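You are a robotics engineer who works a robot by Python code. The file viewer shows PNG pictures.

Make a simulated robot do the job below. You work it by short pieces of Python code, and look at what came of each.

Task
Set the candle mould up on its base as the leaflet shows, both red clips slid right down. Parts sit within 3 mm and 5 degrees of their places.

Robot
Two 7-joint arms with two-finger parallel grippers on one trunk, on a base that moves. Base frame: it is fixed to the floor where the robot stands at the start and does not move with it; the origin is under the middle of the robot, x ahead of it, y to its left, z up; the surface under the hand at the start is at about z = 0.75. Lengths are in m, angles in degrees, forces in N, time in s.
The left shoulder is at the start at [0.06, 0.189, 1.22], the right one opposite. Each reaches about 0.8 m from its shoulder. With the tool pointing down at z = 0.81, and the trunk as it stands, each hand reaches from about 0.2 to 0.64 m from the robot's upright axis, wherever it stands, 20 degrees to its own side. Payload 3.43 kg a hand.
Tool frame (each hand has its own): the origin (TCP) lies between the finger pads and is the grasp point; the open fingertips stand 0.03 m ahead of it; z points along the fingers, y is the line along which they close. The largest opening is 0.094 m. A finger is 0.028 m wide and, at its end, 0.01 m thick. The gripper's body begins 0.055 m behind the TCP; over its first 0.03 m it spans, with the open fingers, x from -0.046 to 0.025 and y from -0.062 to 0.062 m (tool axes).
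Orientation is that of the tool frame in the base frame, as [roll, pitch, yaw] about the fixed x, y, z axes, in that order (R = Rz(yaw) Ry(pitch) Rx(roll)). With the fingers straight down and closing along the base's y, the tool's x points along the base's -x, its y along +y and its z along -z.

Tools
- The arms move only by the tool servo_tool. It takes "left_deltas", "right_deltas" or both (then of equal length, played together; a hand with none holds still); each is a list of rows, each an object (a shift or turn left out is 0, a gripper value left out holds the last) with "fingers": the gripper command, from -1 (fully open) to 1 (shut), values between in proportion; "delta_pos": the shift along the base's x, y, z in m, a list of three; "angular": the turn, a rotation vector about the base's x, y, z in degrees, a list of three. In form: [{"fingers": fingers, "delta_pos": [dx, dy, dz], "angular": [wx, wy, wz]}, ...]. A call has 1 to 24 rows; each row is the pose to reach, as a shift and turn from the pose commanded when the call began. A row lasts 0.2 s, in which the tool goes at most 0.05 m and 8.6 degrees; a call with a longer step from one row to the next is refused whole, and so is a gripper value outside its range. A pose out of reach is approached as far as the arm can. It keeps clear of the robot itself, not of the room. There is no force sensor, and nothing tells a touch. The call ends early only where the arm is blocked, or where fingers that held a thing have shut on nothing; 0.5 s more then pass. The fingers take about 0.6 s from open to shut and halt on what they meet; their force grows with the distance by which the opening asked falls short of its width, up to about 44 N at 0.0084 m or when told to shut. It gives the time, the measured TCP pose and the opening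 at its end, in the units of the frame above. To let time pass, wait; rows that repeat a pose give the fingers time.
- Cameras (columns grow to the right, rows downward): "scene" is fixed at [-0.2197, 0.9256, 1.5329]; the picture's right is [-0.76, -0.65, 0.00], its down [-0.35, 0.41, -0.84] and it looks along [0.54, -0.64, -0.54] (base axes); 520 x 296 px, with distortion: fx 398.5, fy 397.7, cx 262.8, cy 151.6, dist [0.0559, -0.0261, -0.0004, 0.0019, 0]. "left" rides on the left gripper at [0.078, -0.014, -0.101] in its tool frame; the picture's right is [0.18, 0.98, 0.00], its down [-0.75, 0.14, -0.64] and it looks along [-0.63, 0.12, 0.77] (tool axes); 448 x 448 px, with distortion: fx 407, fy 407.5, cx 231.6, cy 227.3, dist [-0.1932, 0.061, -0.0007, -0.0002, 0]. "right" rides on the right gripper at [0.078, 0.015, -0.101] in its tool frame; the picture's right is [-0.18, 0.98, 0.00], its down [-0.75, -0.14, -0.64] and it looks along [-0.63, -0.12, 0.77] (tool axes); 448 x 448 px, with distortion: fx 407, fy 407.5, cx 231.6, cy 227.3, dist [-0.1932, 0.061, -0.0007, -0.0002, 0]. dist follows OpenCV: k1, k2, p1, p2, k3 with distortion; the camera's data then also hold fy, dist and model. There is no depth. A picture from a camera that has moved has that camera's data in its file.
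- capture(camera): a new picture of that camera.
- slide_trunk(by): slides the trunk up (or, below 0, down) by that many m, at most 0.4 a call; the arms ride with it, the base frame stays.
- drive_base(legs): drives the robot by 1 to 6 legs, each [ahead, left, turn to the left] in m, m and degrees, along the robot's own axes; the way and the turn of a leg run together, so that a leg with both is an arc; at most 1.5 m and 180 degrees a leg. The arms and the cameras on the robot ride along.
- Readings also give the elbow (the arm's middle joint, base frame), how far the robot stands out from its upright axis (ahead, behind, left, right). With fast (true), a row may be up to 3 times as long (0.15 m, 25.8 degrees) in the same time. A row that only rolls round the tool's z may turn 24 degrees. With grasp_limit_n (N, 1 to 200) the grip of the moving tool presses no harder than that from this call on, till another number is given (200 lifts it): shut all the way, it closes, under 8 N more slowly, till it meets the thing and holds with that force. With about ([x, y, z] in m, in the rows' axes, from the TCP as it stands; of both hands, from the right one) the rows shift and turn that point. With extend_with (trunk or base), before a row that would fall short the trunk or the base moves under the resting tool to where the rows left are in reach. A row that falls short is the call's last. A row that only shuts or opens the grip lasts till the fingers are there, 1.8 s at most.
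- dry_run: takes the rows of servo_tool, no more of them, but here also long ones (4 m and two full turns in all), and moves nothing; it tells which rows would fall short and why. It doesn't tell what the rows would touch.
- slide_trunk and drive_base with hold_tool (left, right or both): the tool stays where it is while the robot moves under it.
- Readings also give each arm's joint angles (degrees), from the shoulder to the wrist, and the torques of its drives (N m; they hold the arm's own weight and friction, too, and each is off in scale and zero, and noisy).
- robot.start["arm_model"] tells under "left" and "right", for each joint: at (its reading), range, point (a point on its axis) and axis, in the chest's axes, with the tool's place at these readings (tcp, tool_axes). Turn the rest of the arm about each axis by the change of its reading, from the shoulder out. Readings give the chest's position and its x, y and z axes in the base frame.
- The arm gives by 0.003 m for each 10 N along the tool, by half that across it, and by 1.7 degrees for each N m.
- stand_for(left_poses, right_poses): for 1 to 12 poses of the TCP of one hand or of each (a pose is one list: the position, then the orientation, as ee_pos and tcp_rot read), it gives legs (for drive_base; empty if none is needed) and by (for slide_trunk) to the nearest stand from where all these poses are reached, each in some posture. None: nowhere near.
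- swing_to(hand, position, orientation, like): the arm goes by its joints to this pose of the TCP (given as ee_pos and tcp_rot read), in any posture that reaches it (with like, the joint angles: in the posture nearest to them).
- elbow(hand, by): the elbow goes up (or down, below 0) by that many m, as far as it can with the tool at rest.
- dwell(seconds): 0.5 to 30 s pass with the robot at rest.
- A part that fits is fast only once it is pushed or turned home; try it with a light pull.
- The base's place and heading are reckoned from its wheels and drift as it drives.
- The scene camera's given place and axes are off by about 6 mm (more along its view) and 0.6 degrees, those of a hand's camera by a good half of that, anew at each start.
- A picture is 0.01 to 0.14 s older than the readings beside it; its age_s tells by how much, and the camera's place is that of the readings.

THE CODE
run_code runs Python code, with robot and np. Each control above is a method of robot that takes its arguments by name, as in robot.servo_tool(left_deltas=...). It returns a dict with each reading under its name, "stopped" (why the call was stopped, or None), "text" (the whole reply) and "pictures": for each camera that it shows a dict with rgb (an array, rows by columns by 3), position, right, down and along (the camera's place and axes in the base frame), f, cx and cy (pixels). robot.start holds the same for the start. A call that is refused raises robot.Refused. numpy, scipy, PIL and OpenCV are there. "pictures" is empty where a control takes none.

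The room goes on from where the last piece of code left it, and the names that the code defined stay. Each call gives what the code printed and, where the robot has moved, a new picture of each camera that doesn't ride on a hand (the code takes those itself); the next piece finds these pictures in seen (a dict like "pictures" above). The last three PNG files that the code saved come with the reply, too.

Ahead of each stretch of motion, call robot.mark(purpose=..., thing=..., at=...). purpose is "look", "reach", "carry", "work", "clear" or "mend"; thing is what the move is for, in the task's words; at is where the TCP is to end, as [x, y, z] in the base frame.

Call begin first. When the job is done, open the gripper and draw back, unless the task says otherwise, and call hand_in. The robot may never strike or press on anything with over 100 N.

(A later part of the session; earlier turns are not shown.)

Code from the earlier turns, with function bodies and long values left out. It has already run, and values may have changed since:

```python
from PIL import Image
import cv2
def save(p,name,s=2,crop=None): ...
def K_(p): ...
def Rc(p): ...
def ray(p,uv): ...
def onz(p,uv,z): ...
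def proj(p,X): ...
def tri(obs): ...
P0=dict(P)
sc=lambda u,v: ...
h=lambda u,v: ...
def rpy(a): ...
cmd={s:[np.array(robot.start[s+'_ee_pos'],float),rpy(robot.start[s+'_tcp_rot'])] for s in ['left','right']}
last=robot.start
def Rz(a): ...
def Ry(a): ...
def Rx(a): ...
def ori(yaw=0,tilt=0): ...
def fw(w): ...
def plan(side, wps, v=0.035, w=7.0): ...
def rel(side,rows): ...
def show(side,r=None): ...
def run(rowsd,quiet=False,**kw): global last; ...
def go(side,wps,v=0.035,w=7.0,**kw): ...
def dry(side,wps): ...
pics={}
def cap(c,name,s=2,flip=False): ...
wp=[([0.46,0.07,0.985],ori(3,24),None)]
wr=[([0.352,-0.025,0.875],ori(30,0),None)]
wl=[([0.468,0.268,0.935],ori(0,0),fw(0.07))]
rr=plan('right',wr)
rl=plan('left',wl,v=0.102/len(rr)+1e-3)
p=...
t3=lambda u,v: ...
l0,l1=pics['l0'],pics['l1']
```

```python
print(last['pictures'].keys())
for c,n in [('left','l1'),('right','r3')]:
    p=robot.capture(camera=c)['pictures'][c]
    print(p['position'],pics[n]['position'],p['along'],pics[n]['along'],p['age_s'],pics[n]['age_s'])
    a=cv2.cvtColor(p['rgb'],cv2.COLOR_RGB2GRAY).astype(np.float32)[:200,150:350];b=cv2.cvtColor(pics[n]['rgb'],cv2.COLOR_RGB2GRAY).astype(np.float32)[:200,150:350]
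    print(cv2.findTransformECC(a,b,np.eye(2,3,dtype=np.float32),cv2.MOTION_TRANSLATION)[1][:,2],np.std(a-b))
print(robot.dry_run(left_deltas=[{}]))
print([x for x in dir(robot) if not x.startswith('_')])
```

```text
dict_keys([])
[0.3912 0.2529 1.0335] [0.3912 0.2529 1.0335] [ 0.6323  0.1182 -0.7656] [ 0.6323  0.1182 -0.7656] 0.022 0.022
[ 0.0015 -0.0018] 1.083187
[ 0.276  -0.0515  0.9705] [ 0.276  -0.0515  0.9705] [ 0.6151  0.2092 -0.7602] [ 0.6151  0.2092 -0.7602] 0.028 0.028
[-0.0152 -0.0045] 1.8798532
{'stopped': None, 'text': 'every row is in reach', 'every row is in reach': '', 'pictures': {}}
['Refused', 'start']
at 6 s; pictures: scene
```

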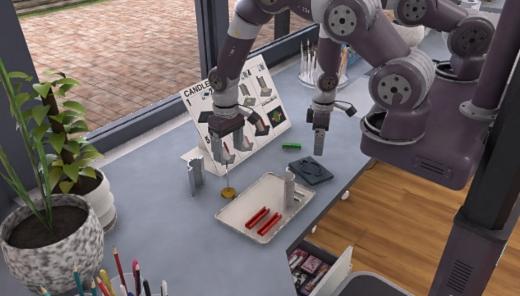

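```python
def cap(c,name,s=2,n=6):
    ps=[robot.capture(camera=c)['pictures'][c] for i in range(n)]
    p=dict(ps[-1]); same=[q for q in ps if np.allclose(q['position'],p['position'])]
    p['img']=np.mean([q['rgb'].astype(np.float32) for q in same],0); p['rgb']=np.round(p['img']).astype(np.uint8)
    if len(same)<n: print('moving?',len(same))
    if c!='scene':
        p['tcp']=np.array(last[c+'_ee_pos'],float);p['rot']=rpy(last[c+'_tcp_rot']);p['w']=last[c+'_gripper_width']
    p['cam']=c;p['cmd']={k:list(v) for k,v in cmd.items()};p['read']=last
    pics[name]=p
    if s: save(p,name+'.png',s)
    return p
cap('right','r3',0);cap('left','l1',0)
r0,r3=pics['r0'],pics['r3']
for n,a,b in [('c1',(529,167),(467,452)),('c2',(708,196),(808,669)),('ring1',(607,103),(706,402)),('ring2',(682,110),(843,498)),('ring2o',(688,120),(843,526)),('pk',(659,160),(748,572))]:
    print(n,tri([(r0,h(*a)),(r3,t3(*b))]))
def rect(p,c,yaw,z,half=(0.07,0.05),res=0.0001,gain=True):
    xs=np.arange(-half[0],half[0],res);ys=np.arange(half[1],-half[1],-res)
    X,Y=np.meshgrid(xs,ys);Q=Rz(yaw).apply(np.c_[X.ravel(),Y.ravel(),0*X.ravel()])+[c[0],c[1],z]
    uv=proj(p,Q).reshape(len(ys),len(xs),2).astype(np.float32)
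    im=cv2.remap(p.get('img',p['rgb'].astype(np.float32)),uv[...,0],uv[...,1],cv2.INTER_CUBIC)
    if gain: im=255*(np.clip(im,0,255)/255)**0.7
    im=np.clip(im,0,255).astype(np.uint8).copy()
    for x in np.arange(-0.1,0.101,0.01):
        for y in np.arange(-0.1,0.101,0.01):
            cv2.circle(im,(int(round((x+half[0])/res)),int(round((half[1]-y)/res))),2,(255,255,0) if abs(x)+abs(y)>1e-6 else (255,0,0),-1)
    return im
def proj(p,X):
    X=np.atleast_2d(np.array(X,float)); Y=(X-p['position'])@Rc(p).T
    return projc(p,Y)
def projc(p,Y):
    x=Y[:,0]/Y[:,2];y=Y[:,1]/Y[:,2];k1,k2,p1,p2,k3=p['dist'];r2=x*x+y*y;f=1+k1*r2+k2*r2*r2
    return np.c_[p['f']*(x*f+2*p1*x*y+p2*(r2+2*x*x))+p['cx'],p['fy']*(y*f+p1*(r2+2*y*y)+2*p2*x*y)+p['cy']]
Image.fromarray(rect(r3,(0.37,-0.012),-17.6,0.768)).save('a.png')
Image.fromarray(rect(pics['l1'],(0.5645,0.3065),-72,0.85,(0.05,0.04))).save('b.png')
```

```text
c1 (array([ 0.3985, -0.0564,  0.7713]), [array([ 0.4, -0. ]), array([-0.5, -0.3])])
c2 (array([0.4284, 0.0264, 0.7668]), [array([-0.3,  0.2]), array([ 0.6, -0.1])])
ring1 (array([ 0.3756, -0.0173,  0.7677]), [array([ 0.6, -0.2]), array([-0.9, -0.1])])
ring2 (array([0.3828, 0.0142, 0.7726]), [array([-0.6,  0.5]), array([ 1.2, -0.2])])
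ring2o (array([0.3868, 0.0159, 0.7755]), [array([-0.8,  0.6]), array([ 1.5, -0.2])])
pk (array([0.4031, 0.0022, 0.776 ]), [array([-0.2,  0.1]), array([ 0.4, -0. ])])
at 6 s; pictures: a.png, b.png
```

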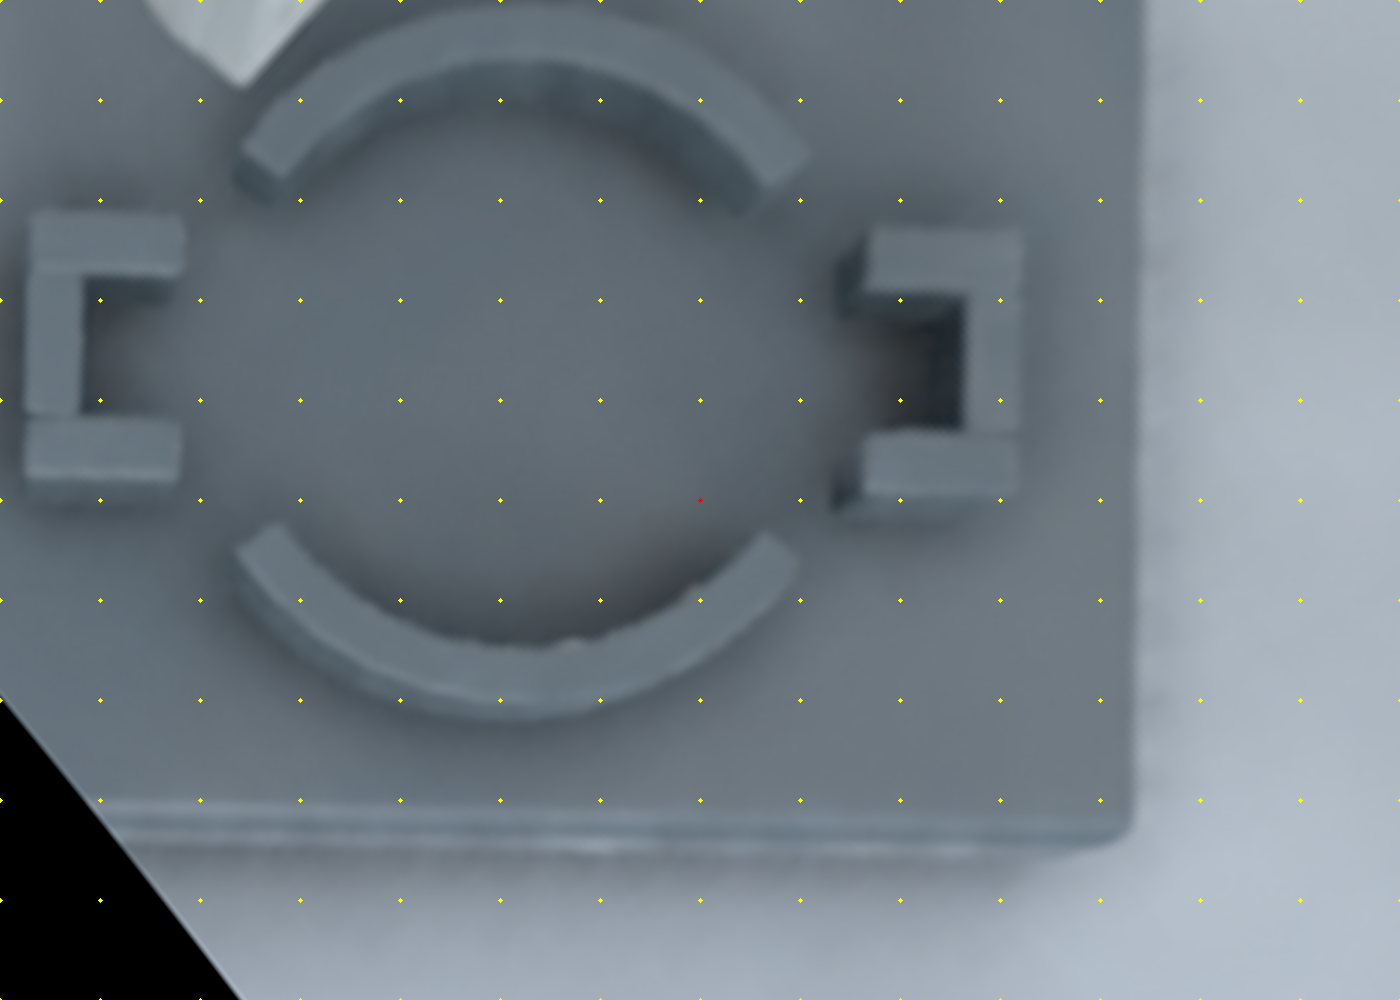

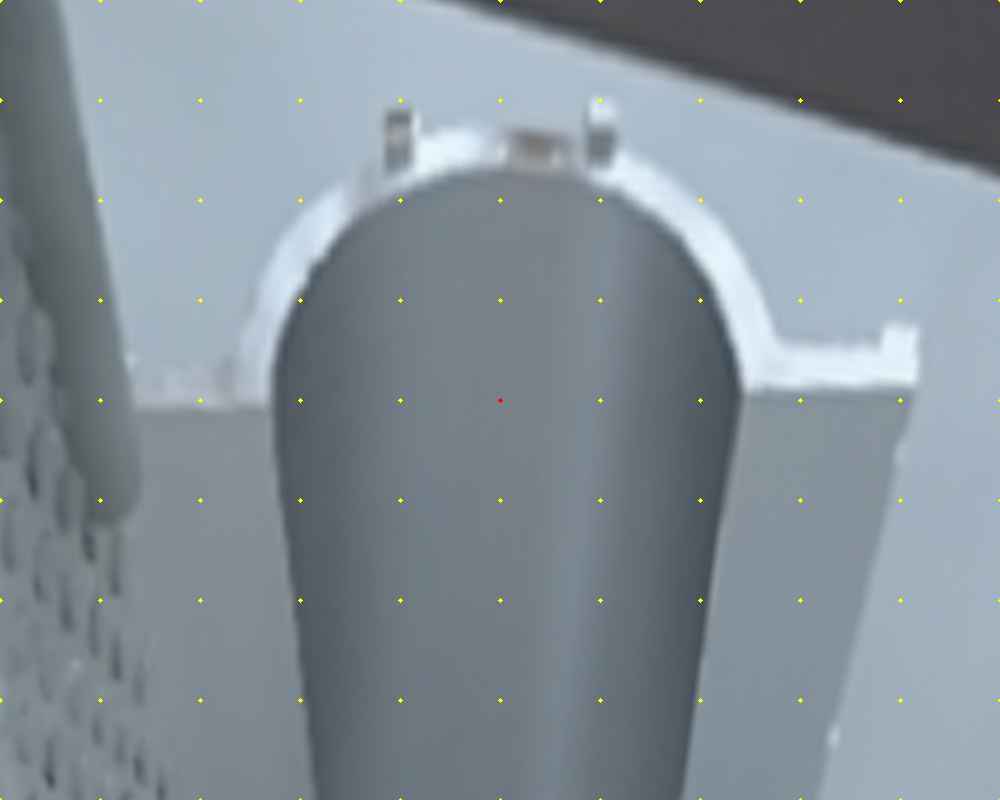

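```python
src='''
import numpy as np, cv2
from PIL import Image
from scipy.spatial.transform import Rotation as Rot
from scipy.optimize import least_squares
from scipy.ndimage import map_coordinates, gaussian_filter
V={};PR={}
def par(n,v,sd=None):
    V[n]=np.atleast_1d(np.array(v,float)).copy(); PR[n]=(V[n].copy(),np.broadcast_to(np.array(1e3 if sd is None else sd,float),V[n].shape).copy())
def T6(v):
    T=np.eye(4);a,b,c=np.radians(v[3:6]);ca,sa,cb,sb,cc,sc=np.cos(a),np.sin(a),np.cos(b),np.sin(b),np.cos(c),np.sin(c)
    T[:3,:3]=[[cc*cb,cc*sb*sa-sc*ca,cc*sb*ca+sc*sa],[sc*cb,sc*sb*sa+cc*ca,sc*sb*ca-cc*sa],[-sb,cb*sa,cb*ca]];T[:3,3]=v[:3];return T
def to6(T): return np.r_[T[:3,3],Rot.from_matrix(T[:3,:3]).as_euler('xyz',degrees=True)]
def TP(p,r):
    T=np.eye(4);T[:3,:3]=r.as_matrix();T[:3,3]=np.array(p)*1000;return T
inv=np.linalg.inv
def ap(T,X): return np.asarray(X)@T[:3,:3].T+T[:3,3]
def arc(r,a0,a1,n):
    a=np.radians(np.linspace(a0,a1,n));return np.c_[r*np.cos(a),r*np.sin(a)]
def box(x0,x1,y0,y1): return np.array([[x0,y0],[x1,y0],[x1,y1],[x0,y1]],float)
SH={}
def s_base():
    lx,ly,t,ri,ro,hr,a,x0,x1,x2,y0,y1=V['d_base']
    ring=np.r_[arc(ro,a,180-a,24),arc(ri,180-a,a,24)]
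    pk=np.array([[x0,-y1],[x2,-y1],[x2,y1],[x0,y1],[x0,y0],[x1,y0],[x1,-y0],[x0,-y0]])
    return [(box(-lx,lx,-ly,ly),-t,0,'t'),(ring,0,hr,'t'),(-ring,0,hr,'t'),(pk,0,hr,'t'),(-pk,0,hr,'t')]
def s_half():
    ri,ro,W,t,lw,lt,H,g=V['d_half']
    a=np.degrees(np.arcsin(t/ro));b=np.degrees(np.arcsin(g/ri))
    P=np.r_[[[W,g],[W,lt],[W-lw,lt],[W-lw,t]],arc(ro,a,180-a,40),[[-W+lw,t],[-W+lw,lt],[-W,lt],[-W,g]],arc(ri,180-b,b,40)]
    return [(P,0,H,'tbv'),(box(8.5,11.5,22,25),H,H+4,''),(box(-11.5,-8.5,22,25),H,H+4,'')]
def s_pin():
    R,t,r,H=V['d_pin']
    return [(arc(R,0,360,49)[:-1],0,t,'tbv'),(arc(r,0,360,25)[:-1],t,H,'v')]
SH.update(base=s_base,half=s_half,pin=s_pin)
def verts(pr): return np.concatenate([np.r_[np.c_[P,np.full(len(P),z0)],np.c_[P,np.full(len(P),z1)]] for P,z0,z1,f in pr])
def inpoly(Q,P):
    A=P[None];B=np.roll(P,-1,0)[None];x=Q[:,0,None];y=Q[:,1,None]
    with np.errstate(all='ignore'):
        c=((A[...,1]>y)!=(B[...,1]>y))&(x<(B[...,0]-A[...,0])*(y-A[...,1])/(B[...,1]-A[...,1])+A[...,0])
    return c.sum(1)%2==1
def hidden(X,c,pr,eps=0.6):
    D=c-X;Ln=np.linalg.norm(D,axis=1);D=D/Ln[:,None];hid=np.zeros(len(X),bool)
    with np.errstate(all='ignore'):
        for P,z0,z1,f in pr:
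            for z in (z0,z1):
                s=(z-X[:,2])/D[:,2];hid|=(s>eps)&(s<Ln)&inpoly(X[:,:2]+s[:,None]*D[:,:2],P)
            E=(np.roll(P,-1,0)-P)[None];W=P[None]-X[:,None,:2];d=D[:,None,:2]
            den=d[...,0]*E[...,1]-d[...,1]*E[...,0];s=(W[...,0]*E[...,1]-W[...,1]*E[...,0])/den;u=(W[...,0]*d[...,1]-W[...,1]*d[...,0])/den
            z=X[:,2,None]+s*D[:,2,None];hid|=((s>eps)&(s<Ln[:,None])&(u>=0)&(u<=1)&(z>z0)&(z<z1)).any(1)
    return hid
def projc(p,Y):
    x=Y[:,0]/Y[:,2];y=Y[:,1]/Y[:,2];k1,k2,p1,p2,k3=p['dist'];r2=x*x+y*y;f=1+k1*r2+k2*r2*r2
    return np.c_[p['f']*(x*f+2*p1*x*y+p2*(r2+2*x*x))+p['cx'],p['fy']*(y*f+p1*(r2+2*y*y)+2*p2*x*y)+p['cy']]
def mk(pos,ax):
    T=np.eye(4);T[:3,:3]=Rot.from_matrix(np.array(ax,float).reshape(3,3).T).as_matrix();T[:3,3]=pos;return T
HE0={'left':mk([77.7,-14.4,-101.2],[0.1855,0.9826,0.001,-0.7533,0.1425,-0.642,-0.631,0.1188,0.7666]),'right':mk([77.7,14.5,-101.2],[-0.1835,0.983,0.001,-0.7531,-0.140,-0.6425,-0.6315,-0.1186,0.7662]),'scene':np.eye(4)}
def HE(c): return HE0[c]@T6(V['he_'+c])
VW={};OB={}
def view(n,p,objs,mask=None,fing=True,sd=(.8,.8,.8,.08,.08,.08)):
    c=p['cam'];Tc=mk(np.array(p['position'])*1000,[p['right'],p['down'],p['along']])
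    im=p.get('img',p['rgb'].astype(np.float32))
    VW[n]=dict(p=p,c=c,Tt=Tc@inv(HE0[c]),objs=objs,mask=mask or [],fing=fing,im=gaussian_filter(im,(.5,.5,0)),M={},pts=[])
    if 'v_'+n not in V: par('v_'+n,np.zeros(6),sd if c!='scene' else 1e-3)
def Ttool(n): return VW[n]['Tt']@T6(V['v_'+n])
def Tcam(n): return Ttool(n)@HE(VW[n]['c'])
def obj(n,kind,v,sd,parent=None,pre=None):
    # parent: None (world), 'left'/'right' (held), or another object's name
    OB[n]=dict(kind=kind,parent=parent,pre=np.eye(4) if pre is None else pre);par('o_'+n,v,sd)
def Tobj(o,n=None):
    b=OB[o];T=b['pre']@T6(V['o_'+o]);pa=b['parent']
    if pa is None: return T
    if pa in('left','right'): return Ttool(n if VW[n]['c']==pa else VW[n]['mate'])@T
    return Tobj(pa,n)@T
def fingers(w,m=1.5):
    w=w*500;a=box(-14-m,14+m,w-m*.5,w+10+m);b=box(-14-m,14+m,w-m*.5,w+19+m)
    return [(a,0,31+m,''),(-a,0,31+m,''),(b,-55,8,''),(-b,-55,8,'')]
def samples(n,o,step=2.5,every=False):
    vw=VW[n];p=vw['p'];Tc=Tcam(n);To=Tobj(o,n);pr=SH[OB[o]['kind']]();X=verts(pr);c=ap(inv(To),Tc[:3,3]);M=inv(Tc)@To
    uv=projc(p,ap(M,X));S=[];k=0
    for P,z0,z1,f in pr:
        if every: f='tbv'
        N=len(P);E=np.roll(P,-1,0)-P;nr=np.c_[E[:,1],-E[:,0]];nr/=np.linalg.norm(nr,axis=1)[:,None]+1e-12;fr=((c[:2]-P)*nr).sum(1)>0
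        for i in range(N):
            j=(i+1)%N;ed=[]
            if 'b' in f: ed.append((k+i,k+j))
            if 't' in f: ed.append((k+N+i,k+N+j))
            if 'v' in f and (nr[i]@nr[i-1]<.85 or fr[i]!=fr[i-1]): ed.append((k+i,k+N+i))
            for a,b in ed:
                m=int(np.clip(np.linalg.norm(uv[a]-uv[b])/step,1,400))
                S+=[(a,b,(t+.5)/m) for t in range(m)]
        k+=2*N
    S=np.array(S);a=S[:,0].astype(int);b=S[:,1].astype(int);t=S[:,2:3];Q=X[a]*(1-t)+X[b]*t;Qw=ap(To,Q)
    Y=ap(M,Q);u=projc(p,Y);H,W=vw['im'].shape[:2]
    ok=(Y[:,2]>5)&(u[:,0]>3)&(u[:,0]<W-4)&(u[:,1]>3)&(u[:,1]<H-4)
    for o2 in vw['objs']:
        Ti=inv(Tobj(o2,n));ok&=~hidden(ap(Ti,Qw),ap(Ti,Tc[:3,3]),SH[OB[o2]['kind']]())
    if vw['c']!='scene':
        ok&=u[:,1]<((258+u[:,0]*.122) if vw['c']=='left' else (327-u[:,0]*.115))
        if vw['fing']:
            Ti=inv(Ttool(n));ok&=~hidden(ap(Ti,Qw),ap(Ti,Tc[:3,3]),fingers(p.get('w',.094)),0)
    if 'mate' in vw:
        Ti=inv(Ttool(vw['mate']));ok&=~hidden(ap(Ti,Qw),ap(Ti,Tc[:3,3]),fingers(VW[vw['mate']]['p'].get('w',.094),3)+[(box(-48,27,-64,64),-200,-52,''),(box(20,100,-35,35),-140,-80,'')],0)
    for m in vw['mask']: ok&=~inpoly(u,np.array(m,float))
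    d=X[b]-X[a];d/=np.linalg.norm(d,axis=1)[:,None]+1e-12;tg=projc(p,ap(M,Q+.05*d))-u;tg/=np.linalg.norm(tg,axis=1)[:,None]+1e-12
    return a[ok],b[ok],t[ok],u[ok],np.c_[-tg[:,1],tg[:,0]][ok]
def match(n,o,k=3,thr=3.):
    a,b,t,u,nr=samples(n,o);im=VW[n]['im']
    if len(a)==0: VW[n]['M'].pop(o,None);return
    s=np.arange(-k-1,k+1.01,.25);tg=np.c_[nr[:,1],-nr[:,0]];I=0
    for e in(-.8,0,.8):
        U=u[:,None]+s[None,:,None]*nr[:,None]+e*tg[:,None]
        I=I+cv2.remap(im,U[...,0].astype(np.float32),U[...,1].astype(np.float32),cv2.INTER_CUBIC,borderMode=cv2.BORDER_REPLICATE)/3
    G=np.linalg.norm(I[:,4:]-I[:,:-4],axis=2);s=s[2:-2]
    pk=np.zeros_like(G,bool);pk[:,1:-1]=(G[:,1:-1]>=G[:,:-2])&(G[:,1:-1]>G[:,2:])
    sc=np.sqrt(G)*pk*np.exp(-.5*(s/(.8*k))**2);j=np.clip(sc.argmax(1),1,len(s)-2);i=np.arange(len(j));g=G[i,j]
    off=s[j]+.25*np.clip(.5*(G[i,j-1]-G[i,j+1])/(G[i,j-1]-2*g+G[i,j+1]-1e-9),-1,1);ok=(g>thr)&pk[i,j]
    w=np.clip(g/15,.3,1)
    VW[n]['M'][o]=(a[ok],b[ok],t[ok],(u+off[:,None]*nr)[ok],nr[ok],w[ok])
def vres(n,XS):
    vw=VW[n];Ti=inv(Tcam(n));r=[np.zeros(0)]
    for o,(a,b,t,u,nr,w) in vw['M'].items():
        kd=OB[o]['kind']
        if kd not in XS: XS[kd]=verts(SH[kd]())
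        X=XS[kd];e=((projc(vw['p'],ap(Ti@Tobj(o,n),X[a]*(1-t)+X[b]*t))-u)*nr).sum(1)
        c=CS[0];r.append(w*np.sign(e)*c*np.sqrt(np.log1p((e/c)**2))/0.8)
    for o,X,u,sd in vw['pts']:
        Xw=V[X] if o is None else ap(Tobj(o,n),X() if callable(X) else X)
        r.append((projc(vw['p'],ap(Ti,[Xw]))[0]-u)/sd)
    return np.concatenate(r)
CS=[.6];EX=[]
def solve(views,free,its=6):
    sizes=[len(V[k]) for k in free];idx=np.r_[0,np.cumsum(sizes)]
    def setx(x):
        for k,i,j in zip(free,idx,idx[1:]): V[k]=x[i:j].copy()
    x=np.concatenate([V[k] for k in free]);m=np.concatenate([PR[k][0] for k in free]);sd=np.concatenate([PR[k][1] for k in free])
    own=[k for k,s in zip(free,sizes) for _ in range(s)];act=np.where(sd>2e-3)[0]
    def ex(): return np.concatenate([np.zeros(0)]+[np.atleast_1d(f()) for f in EX])
    def allr(x):
        setx(x);XS={};return [vres(n,XS) for n in views]+[ex(),(x-m)/sd]
    lam=1e-6
    for it in range(its):
        rs=allr(x);r=np.concatenate(rs);J=np.zeros((len(r),len(act)))
        for c,i in enumerate(act):
            y=x.copy();y[i]+=1e-3;setx(y);XS={};k=own[i]
            J[:,c]=(np.concatenate([vres(n,XS) if (k[:2]!='v_' or k[2:] in(n,VW[n].get('mate'))) else r0 for n,r0 in zip(views,rs)]+[ex(),(y-m)/sd])-r)/1e-3
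        A=J.T@J;d=np.linalg.solve(A,-J.T@r);st=1.
        for _ in range(8):
            y=x.copy();y[act]+=st*d;r2=np.concatenate(allr(y))
            if r2@r2<r@r: x=y;break
            st/=2
        if np.abs(st*d).max()<5e-3: break
    setx(x);e=np.zeros(len(x));e[act]=np.sqrt(np.diag(inv(A)))
    return {k:e[i:j] for k,i,j in zip(free,idx,idx[1:])}
def fit(views,free,ks=(4,3,2,1.5),only=None,pr=True):
    for k in ks:
        CS[0]=max(.5,k/3)
        for n in views:
            VW[n]['M']={}
            for o in VW[n]['objs']:
                if (only is None or o in only) and o not in VW[n].get('skip',()): match(n,o,k)
        e=solve(views,free)
    if pr:
        for k in free: print(k,np.round(V[k],2),'+-',np.round(e[k],2))
    return e
def over(n,fn,crop=None,s=3,gam=.75,dots=True):
    vw=VW[n];im=vw['p']['rgb'];crop=crop or (0,0,im.shape[1],min(330,im.shape[0]))
    I=Image.fromarray((255*(im/255.)**gam).astype(np.uint8)).crop(crop);I=np.array(I.resize((I.width*s,I.height*s),Image.BICUBIC))
    for o,col in zip(vw['objs'],[(255,255,0),(0,255,0),(255,0,255),(0,255,255),(255,128,0),(0,0,255),(255,255,255)]*2):
        for u in samples(n,o,2.)[3]: cv2.circle(I,tuple(int(round(x*16)) for x in (u-crop[:2]+.5)*s-.5),16,col,-1,cv2.LINE_AA,4)
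    Image.fromarray(I).save(fn);return I
def wray(n,uv):
    p=VW[n]['p'];K=np.array([[p['f'],0,p['cx']],[0,p['fy'],p['cy']],[0,0,1.]])
    q=cv2.undistortPointsIter(np.array([[uv]],float),K,np.array(p['dist']),None,None,(3,100,1e-9))[0,0];T=Tcam(n);d=T[:3,:3]@[q[0],q[1],1];return T[:3,3],d/np.linalg.norm(d)
def wz(n,uv,z):
    o,d=wray(n,uv);return o+d*(z-o[2])/d[2]
def wproj(n,X): return projc(VW[n]['p'],ap(inv(Tcam(n)),np.atleast_2d(X)))
def wtri(obs):
    A=np.zeros((3,3));b=np.zeros(3)
    for n,uv in obs:
        o,d=wray(n,uv);M=np.eye(3)-np.outer(d,d);A+=M;b+=M@o
    X=np.linalg.solve(A,b);return X,[np.round(wproj(n,X)[0]-uv,1) for n,uv in obs]
def wrect(n,T,half=(50,40),res=.1,gam=.7,grid=10):
    xs=np.arange(-half[0],half[0],res);ys=np.arange(half[1],-half[1],-res);X,Y=np.meshgrid(xs,ys)
    uv=wproj(n,ap(T,np.c_[X.ravel(),Y.ravel(),0*X.ravel()])).reshape(len(ys),len(xs),2).astype(np.float32);p=VW[n]['p']
    im=cv2.remap(p.get('img',p['rgb'].astype(np.float32)),uv[...,0],uv[...,1],cv2.INTER_CUBIC)
    im=(255*(np.clip(im,0,255)/255)**gam).astype(np.uint8).copy()
    for x in np.arange(-100,101,grid):
        for y in np.arange(-100,101,grid): cv2.circle(im,(int(round((x+half[0])/res)),int(round((half[1]-y)/res))),2,(255,255,0) if x or y else (0,255,0),-1)
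    return im
'''
open('vis.py','w').write(src);exec(src)
for c in ['left','right']: par('he_'+c,np.zeros(6),[2.5,2.5,3.5,.3,.3,.3])
par('he_scene',np.zeros(6),[5,5,8,.6,.6,.6])
par('d_base',[64,44,15,28.7,34.1,6,35,33.3,43.1,48.6,6.85,13],[5,5,1e-3,3,3,3,5,3,3,3,3,3])
par('d_half',[23.5,27,41,3.5,3,6,100,0.001],[2,2,2,1,1,1,5,1e-3])
par('d_pin',[22.5,10,2,128],[3,4,1,1e-3])
c=np.array([370,-12,0])+Rz(-17.6).apply([-17.6,14.7,0]);o=r3['position']*1000;c=o+(np.r_[c[:2],768]-o)*(o[2]-772)/(o[2]-768);print(c)
obj('base','base',[c[0],c[1],766,0,0,-18.7],[20,20,10,1e-3,1e-3,10])
obj('pin0','pin',[479,265.3,751,0,0,0],[20,20,10,1e-3,1e-3,1e-3])
obj('hA0','half',[565,305.8,750,0,0,-70.5],[20,20,10,1e-3,1e-3,10])
view('r0',pics['r0'],['base']);view('r3',pics['r3'],['base']);view('l0',pics['l0'],['pin0','hA0']);view('l1',pics['l1'],['pin0','hA0'])
import time;t=time.time()
fit(['r0','r3'],['o_base','v_r0','v_r3'],(4,3),pr=False)
fit(['r0','r3'],['o_base','v_r0','v_r3','d_base'])
fit(['l0','l1'],['o_pin0','o_hA0','v_l0','v_l1'],(4,3),pr=False)
fit(['l0','l1'],['o_pin0','o_hA0','v_l0','v_l1','d_half','d_pin'],(3,2,1.5));print(time.time()-t)
over('r3','a.png',(140,0,448,240),4);over('l1','b.png',(170,20,340,300),5);over('r0','c.png',(250,0,400,110),8)
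for n,uvs in [('l1',[t3(431,343),t3(1011,446),t3(950,608)]),('r3',[t3(288,474),t3(364,643),t3(1080,338),t3(1081,535)]),('l0',[h(220,220),h(737,308),h(687,420)])]:
    for uv in uvs:
        o,d=wray(n,uv);Ti=inv(Ttool(n));o=ap(Ti,o);d=Ti[:3,:3]@d;print(n,o+d*(30-o[2])/d[2])
```

```text
[356.0555   6.1715 772.    ]
o_base [356.4    6.86 760.28   0.     0.   -18.7 ] +- [0.89 0.78 2.29 0.   0.   0.09]
v_r0 [-0.86  0.35  0.03 -0.02 -0.03  0.01] +- [0.61 0.6  0.79 0.08 0.08 0.07]
v_r3 [ 0.89  0.23 -0.07 -0.03 -0.02 -0.  ] +- [0.61 0.6  0.78 0.07 0.07 0.07]
d_base [66.49 45.2  15.   29.26 34.94  8.51 35.22 34.09 44.04 49.43  7.01 13.29] +- [0.57 0.38 0.   0.25 0.3  0.19 0.25 0.32 0.39 0.43 0.11 0.14]
o_pin0 [479.48 265.08 748.21   0.     0.     0.  ] +- [1.23 0.6  3.34 0.   0.   0.  ]
o_hA0 [564.94 306.12 750.09   0.     0.   -70.09] +- [1.94 0.64 3.12 0.   0.   0.2 ]
v_l0 [-0.68  0.19 -0.11  0.03 -0.06 -0.01] +- [0.62 0.64 0.69 0.06 0.07 0.08]
v_l1 [ 0.68 -0.05  0.1   0.04 -0.    0.01] +- [0.62 0.64 0.67 0.05 0.07 0.08]
d_half [23.66 27.42 41.42  4.14  3.47  5.8  98.99  0.  ] +- [0.23 0.29 0.4  0.24 0.35 0.38 0.98 0.  ]
d_pin [ 22.08  14.23   2.24 128.  ] +- [0.24 0.8  0.07 0.  ]
0.9047596454620361
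l1 [ 14.4299 -33.7892  30.    ]
l1 [14.1019 36.8694 30.    ]
l1 [-11.0412  37.0446  30.    ]
r3 [ 12.5432 -49.9253  30.    ]
r3 [-14.979  -49.6724  30.    ]
r3 [12.8893 47.8643 30.    ]
r3 [-14.9868  47.9745  30.    ]
l0 [ 14.1706 -45.6538  30.    ]
l0 [14.4581 49.5072 30.    ]
l0 [-12.4949  49.3166  30.    ]
at 6 s; pictures: a.png, b.png, c.png
```

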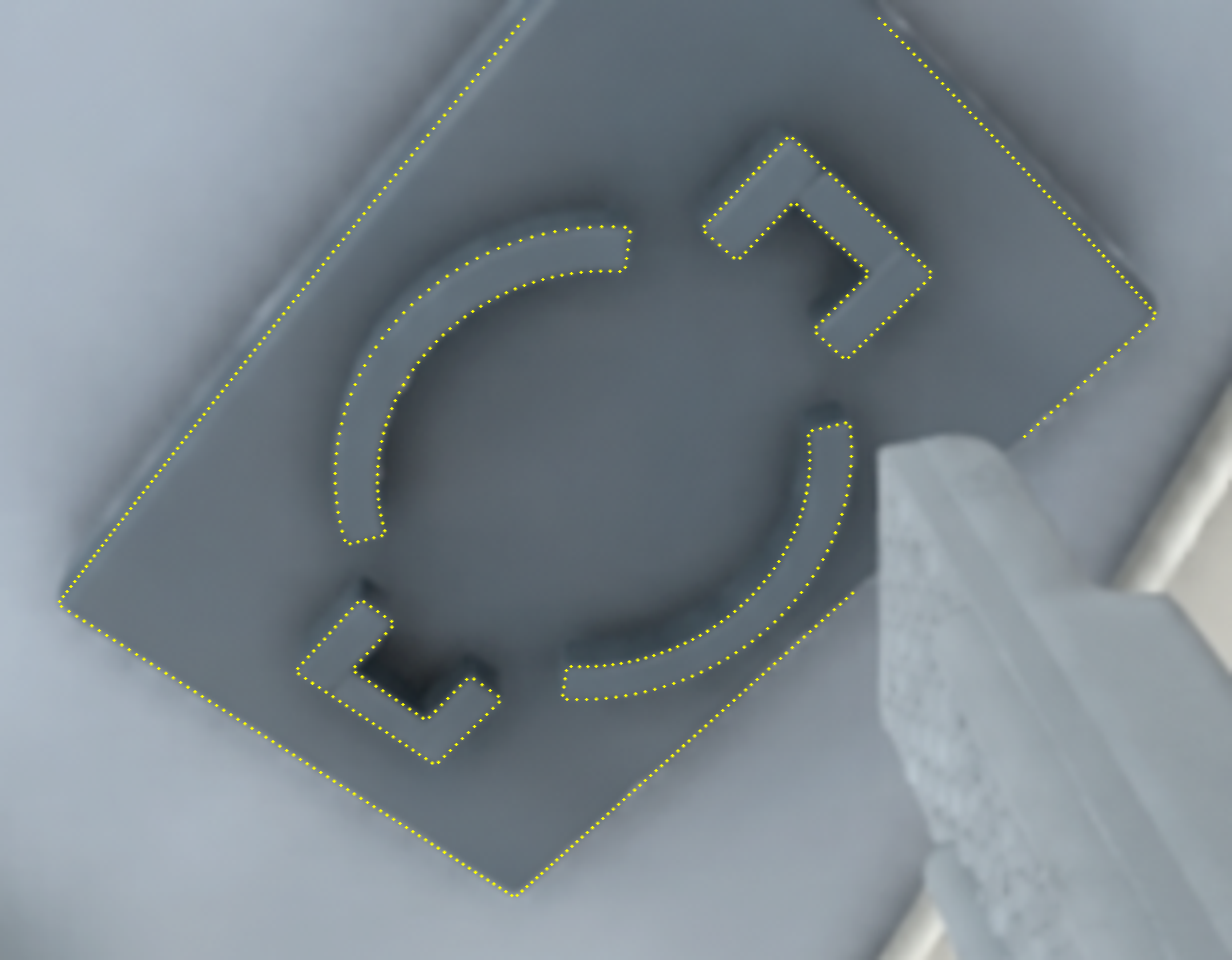

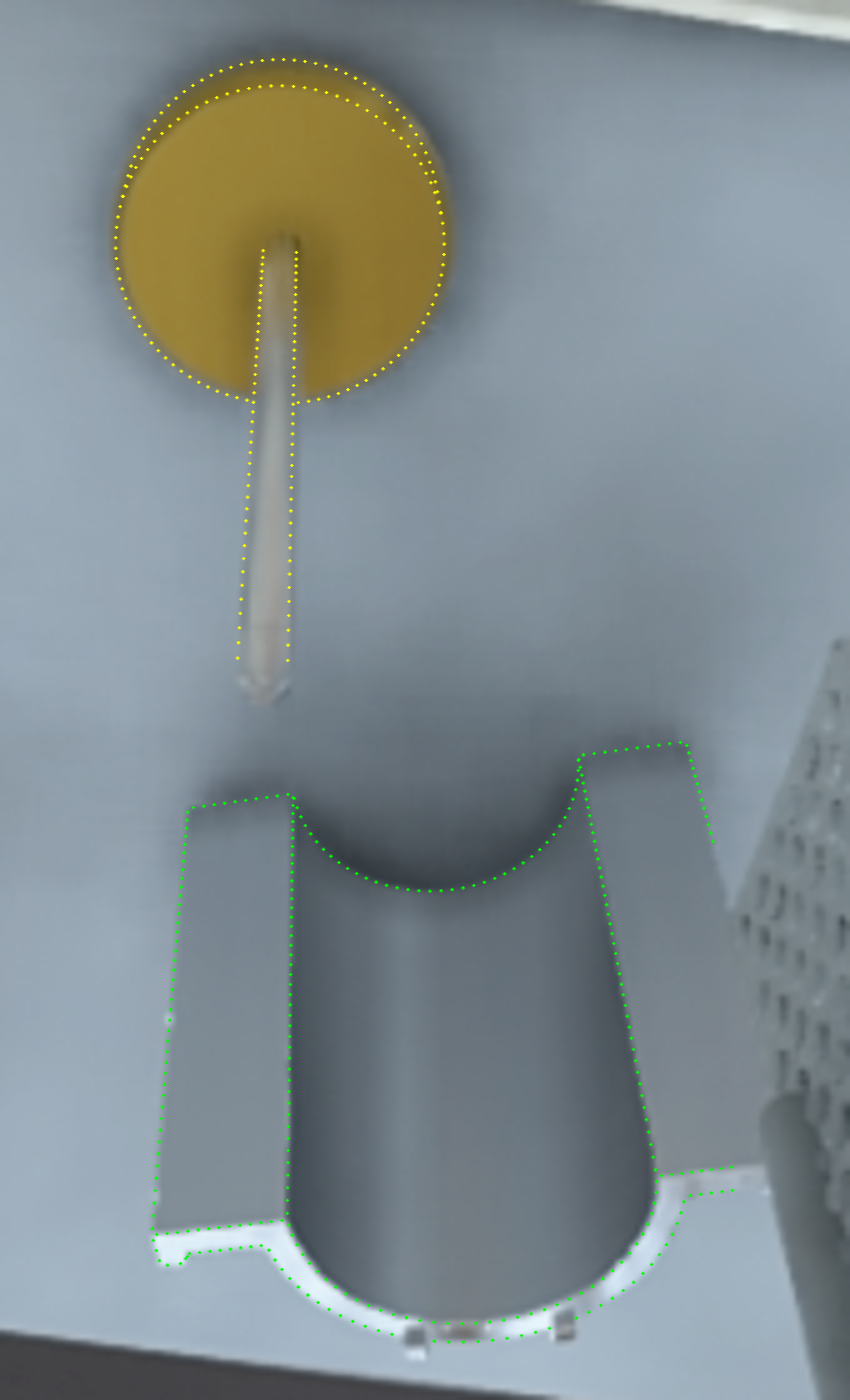

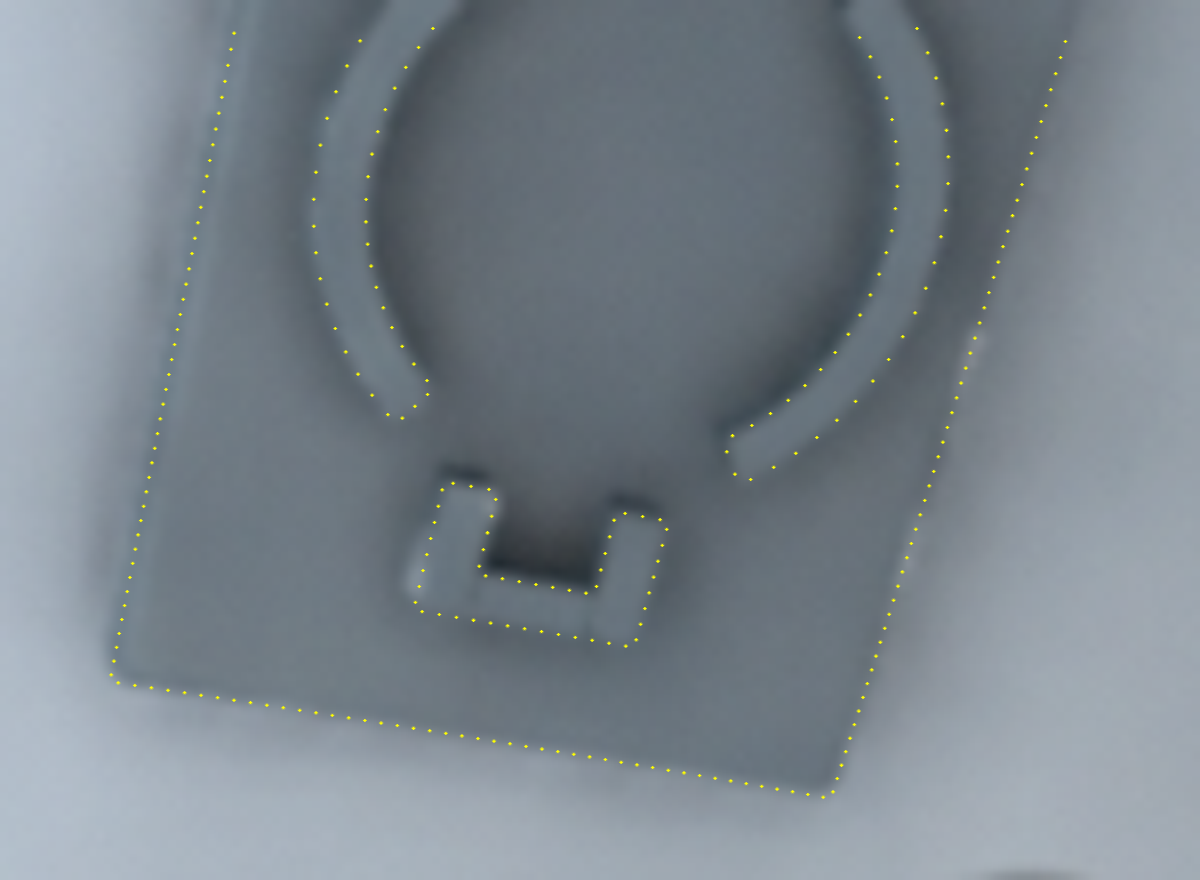

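```python
par('fg',[13.5,0.5,30,0],[1,1,1,.3])  # fingertip half width, extra half opening, z, x offset
FC=[('l1',t3(431,343),1,-1),('l1',t3(1011,446),1,1),('l1',t3(950,608),-1,1),('r3',t3(288,474),1,-1),('r3',t3(364,643),-1,-1),('r3',t3(1080,338),1,1),('r3',t3(1081,535),-1,1),('l0',h(220,220),1,-1),('l0',h(737,308),1,1),('l0',h(687,420),-1,1)]
def exf():
    r=[];a,b,z,x0=V['fg']
    for n,uv,sx,sy in FC:
        p=VW[n]['p'];r.append((projc(p,ap(inv(HE(VW[n]['c'])),[[x0+sx*a,sy*(p.get('w',.094)*500+b),z]]))[0]-uv)/2.)
    return np.concatenate(r)
EX[:]=[exf]
fit(['r0','r3','l0','l1'],['he_left','he_right','fg','o_base','o_pin0','o_hA0','v_l0','v_l1','v_r0','v_r3','d_half','d_pin','d_base'],(1.5,))
for n in ['l1','r3']:
    c=VW[n]['c'];print(n,Ttool(n)[:3,3]-1000*cmd[c][0])
B=V['o_base'][:3]/1000;by=V['o_base'][5]
ex_=Rz(by).apply([1,0,0]);ey_=Rz(by).apply([0,1,0]);ez=np.array([0,0,1.])
pr_=B-0.117*ey_+0.01*-ex_;pr_[2]=0.89
wr=[(pr_,ori(by+90,30),None)]
wl=[([0.4805,0.2645,0.918],ori(0,0),fw(0.04)),([0.4805,0.2645,0.876],None,fw(0.024))]
print(pr_,dry('right',wr),dry('left',wl))
```

```text
he_left [-1.85  0.28 -0.97 -0.3   0.01 -0.13] +- [0.51 0.84 2.   0.17 0.17 0.19]
he_right [-0.05 -1.46  1.9  -0.14  0.26  0.18] +- [0.68 0.81 1.8  0.15 0.21 0.21]
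fg [13.35  0.82 29.65 -0.03] +- [0.32 0.56 0.93 0.3 ]
o_base [357.04   8.29 758.84   0.     0.   -18.69] +- [1.39 0.99 2.78 0.   0.   0.27]
o_pin0 [481.24 263.42 749.23   0.     0.     0.  ] +- [1.67 0.74 3.64 0.   0.   0.  ]
o_hA0 [566.33 304.55 752.37   0.     0.   -69.93] +- [2.2  0.9  3.46 0.   0.   0.31]
v_l0 [-0.44  0.22 -0.06  0.02 -0.03 -0.01] +- [0.63 0.65 0.69 0.07 0.07 0.08]
v_l1 [ 0.44 -0.07  0.06 -0.    0.    0.  ] +- [0.63 0.65 0.67 0.07 0.07 0.08]
v_r0 [-0.29  0.04  0.09 -0.   -0.    0.01] +- [0.66 0.67 0.79 0.08 0.08 0.07]
v_r3 [ 0.25  0.2  -0.14 -0.   -0.02 -0.  ] +- [0.66 0.66 0.78 0.08 0.08 0.08]
d_half [23.68 27.48 41.43  4.1   3.47  5.79 98.4   0.  ] +- [0.23 0.29 0.41 0.24 0.35 0.38 1.03 0.  ]
d_pin [ 22.07  14.39   2.33 128.  ] +- [0.24 0.77 0.06 0.  ]
d_base [66.29 45.18 15.   29.25 34.94  8.33 35.34 34.03 43.95 49.33  7.01 13.3 ] +- [0.56 0.39 0.   0.25 0.3  0.21 0.25 0.32 0.38 0.43 0.11 0.14]
l1 [ 0.631  -0.8139 -2.6353]
r3 [-0.6001 -0.6841 -4.8253]
[ 0.3101 -0.0993  0.89  ] every row is in reach every row is in reach
at 6 s; pictures: scene
```

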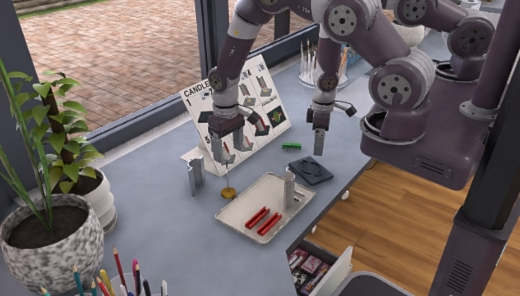

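```python
def est(n):
    T=Ttool(n);p=VW[n]['p'];r=Rot.from_matrix(T[:3,:3])
    return [0.6*T[:3,3]/1000+0.4*p['tcp'],Rot.from_rotvec(0.4*(p['rot']*r.inv()).as_rotvec())*r]
def sync(n): cmd[VW[n]['c']]=est(n)
sync('l1');sync('r3')
wl=[([0.481,0.2635,0.916],ori(0,0),fw(0.04),0.01),([0.481,0.2635,0.875],None,fw(0.024),0.011)]
robot.mark(purpose='reach',thing='wick pin',at=wl[1][0])
run({'right':plan('right',wr),'left':plan('left',wl)})
view('l2',cap('left','l2',0),['pin0']);view('r4',cap('right','r4',0),['base'])
over('l2','a.png');over('r4','b.png');
```

```text
right t 8.4 pos [0.3122, -0.0961, 0.8926] rot [179.8, 29.9, -108.6] w 0.094 err mm [2.1 3.2 2.6] deg [-0.04  0.2   0.19] stopped None
   q [1.8, 59.3, 8.1, 134.3, -47.1, -40.8, -31.7] tau [-0.09, -11.57, -4.22, 1.2, -0.1, -0.4, 0.11]
left t 8.4 pos [0.4804, 0.2614, 0.8751] rot [-179.7, -0.1, 179.9] w 0.0239 err mm [-0.6 -2.1  0.1] deg [-0.3  0.1 -0.1] stopped None
   q [9.8, 57.3, 18.9, 80.1, 0.4, 24.2, -10.2] tau [0.06, -18.44, -9.13, -2.84, -0.25, -0.11, 0.11]
at 8 s; pictures: scene, a.png, b.png
```

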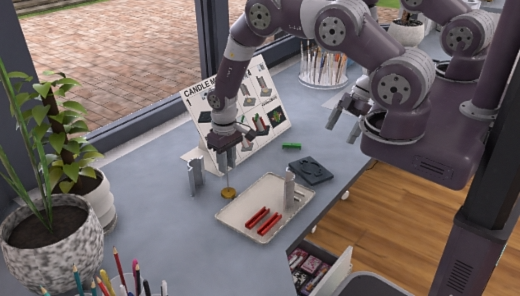

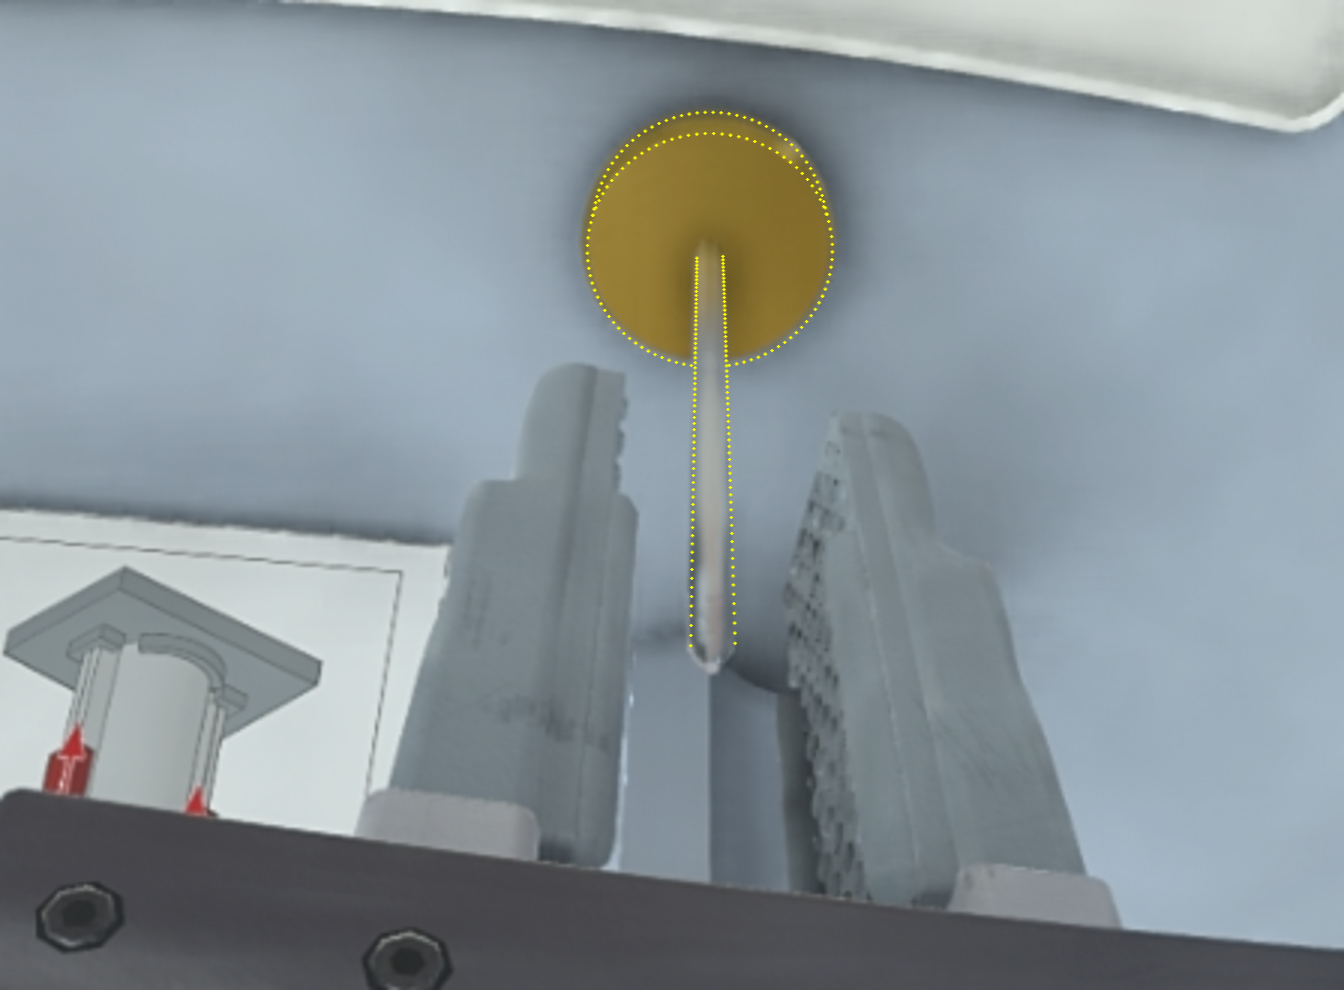

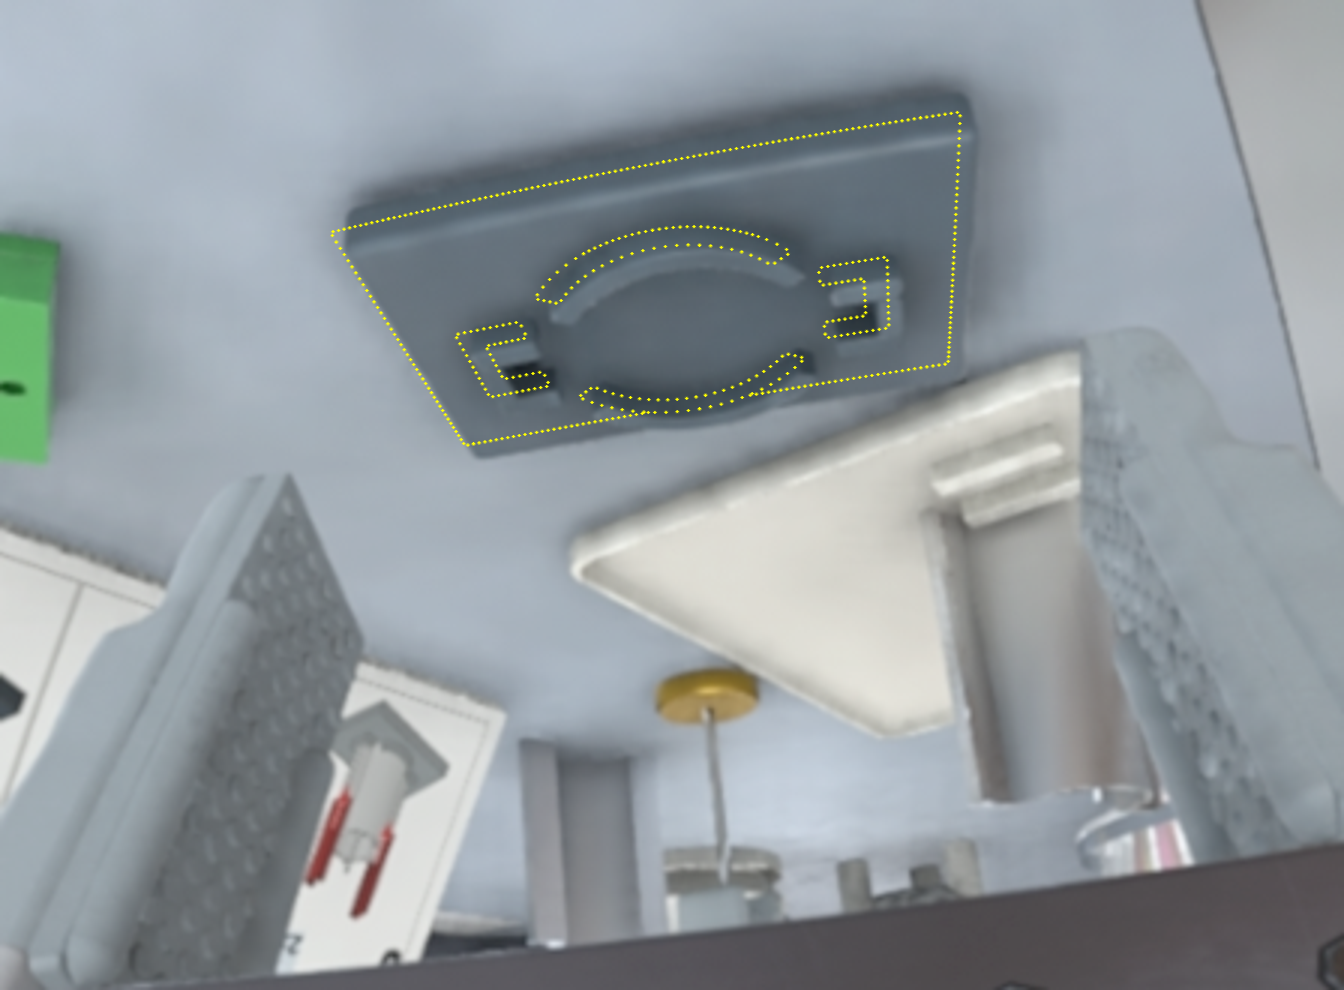

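```python
def s_base():
    lx,ly,t,ri,ro,hr,a,x0,x1,x2,y0,y1=V['d_base']
    ring=np.r_[arc(ro,a,180-a,24),arc(ri,180-a,a,24)]
    pk=np.array([[x0,-y1],[x2,-y1],[x2,y1],[x0,y1],[x0,y0],[x1,y0],[x1,-y0],[x0,-y0]])
    return [(box(-lx,lx,-ly,ly),-t,-.4,'t'),(ring,0,hr,'t'),(-ring,0,hr,'t'),(pk,0,hr,'t'),(-pk,0,hr,'t')]
SH['base']=s_base
VW['r4']['objs']=['base','pin0','hA0'];VW['r4']['mask']=[box(215,265,280,330)]
VW['r4']['pts']=[('base',[66.3,-45.2,0],t3(346,254),.5),('base',[-66.3,-45.2,0],t3(975,134),.5),('base',[66.3,45.2,0],t3(478,458),.5),('pin0',[0,0,13],t3(708,709),.5),('hA0',[41.4,0,0],t3(555,742),1)]
AV=['r0','r3','r4','l0','l1','l2']
FR=['he_left','he_right','fg','o_base','o_pin0','o_hA0','d_half','d_pin','d_base']
solve(AV,FR+['v_'+n for n in AV]);VW['r4']['pts']=[]
EX[:]=[exf,lambda:(V['o_pin0'][2]-V['o_hA0'][2])/.2]
fit(AV,FR+['v_'+n for n in AV],(3,2,1.5,1.5))
print('pin in tool',to6(inv(Ttool('l2'))@Tobj('pin0')), ap(inv(Ttool('l2'))@Tobj('pin0'),[0,0,110]))
over('r4','a.png',(100,20,400,330),4);
```

```text
he_left [-1.67  0.21 -3.37 -0.36 -0.07  0.03] +- [0.44 0.8  1.48 0.15 0.12 0.14]
he_right [ 0.04 -1.84 -0.37 -0.35  0.17  0.06] +- [0.55 0.74 1.32 0.09 0.13 0.12]
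fg [13.62  1.45 29.8   0.07] +- [0.3  0.45 0.91 0.29]
o_base [354.66   6.38 765.62   0.     0.   -18.64] +- [0.69 0.82 1.29 0.   0.   0.15]
o_pin0 [479.71 263.13 752.25   0.     0.     0.  ] +- [0.9  0.59 1.22 0.   0.   0.  ]
o_hA0 [565.91 304.25 752.26   0.     0.   -70.11] +- [1.06 0.71 1.24 0.   0.   0.23]
d_half [23.85 27.67 41.71  4.09  3.47  5.88 98.92  0.  ] +- [0.1  0.16 0.17 0.24 0.35 0.32 0.47 0.  ]
d_pin [ 22.44  11.14   2.43 128.  ] +- [0.12 0.34 0.04 0.  ]
d_base [65.82 45.14 15.   28.65 34.25  8.94 35.18 33.35 43.03 48.32  6.82 13.04] +- [0.4  0.27 0.   0.18 0.21 0.11 0.22 0.24 0.28 0.3  0.1  0.11]
v_r0 [-0.03 -0.03  0.17 -0.   -0.    0.01] +- [0.59 0.64 0.73 0.08 0.08 0.07]
v_r3 [-0.02  0.15 -1.22 -0.01 -0.09  0.05] +- [0.53 0.52 0.57 0.07 0.07 0.07]
v_r4 [ 0.35 -0.67  0.86  0.05  0.04 -0.05] +- [0.72 0.59 0.55 0.07 0.07 0.07]
v_l0 [ 0.12  0.41 -0.37  0.02 -0.04 -0.02] +- [0.56 0.53 0.59 0.07 0.07 0.07]
v_l1 [ 0.79 -0.2   0.34  0.    0.01  0.03] +- [0.49 0.47 0.52 0.06 0.07 0.07]
v_l2 [-0.24  0.15  0.16 -0.   -0.   -0.  ] +- [0.5  0.47 0.63 0.06 0.08 0.08]
pin in tool [   1.4379    0.2238  122.2513 -179.7568    0.0499  179.9367] [ 1.5331 -0.2433 12.2523]
at 8 s; pictures: a.png
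```

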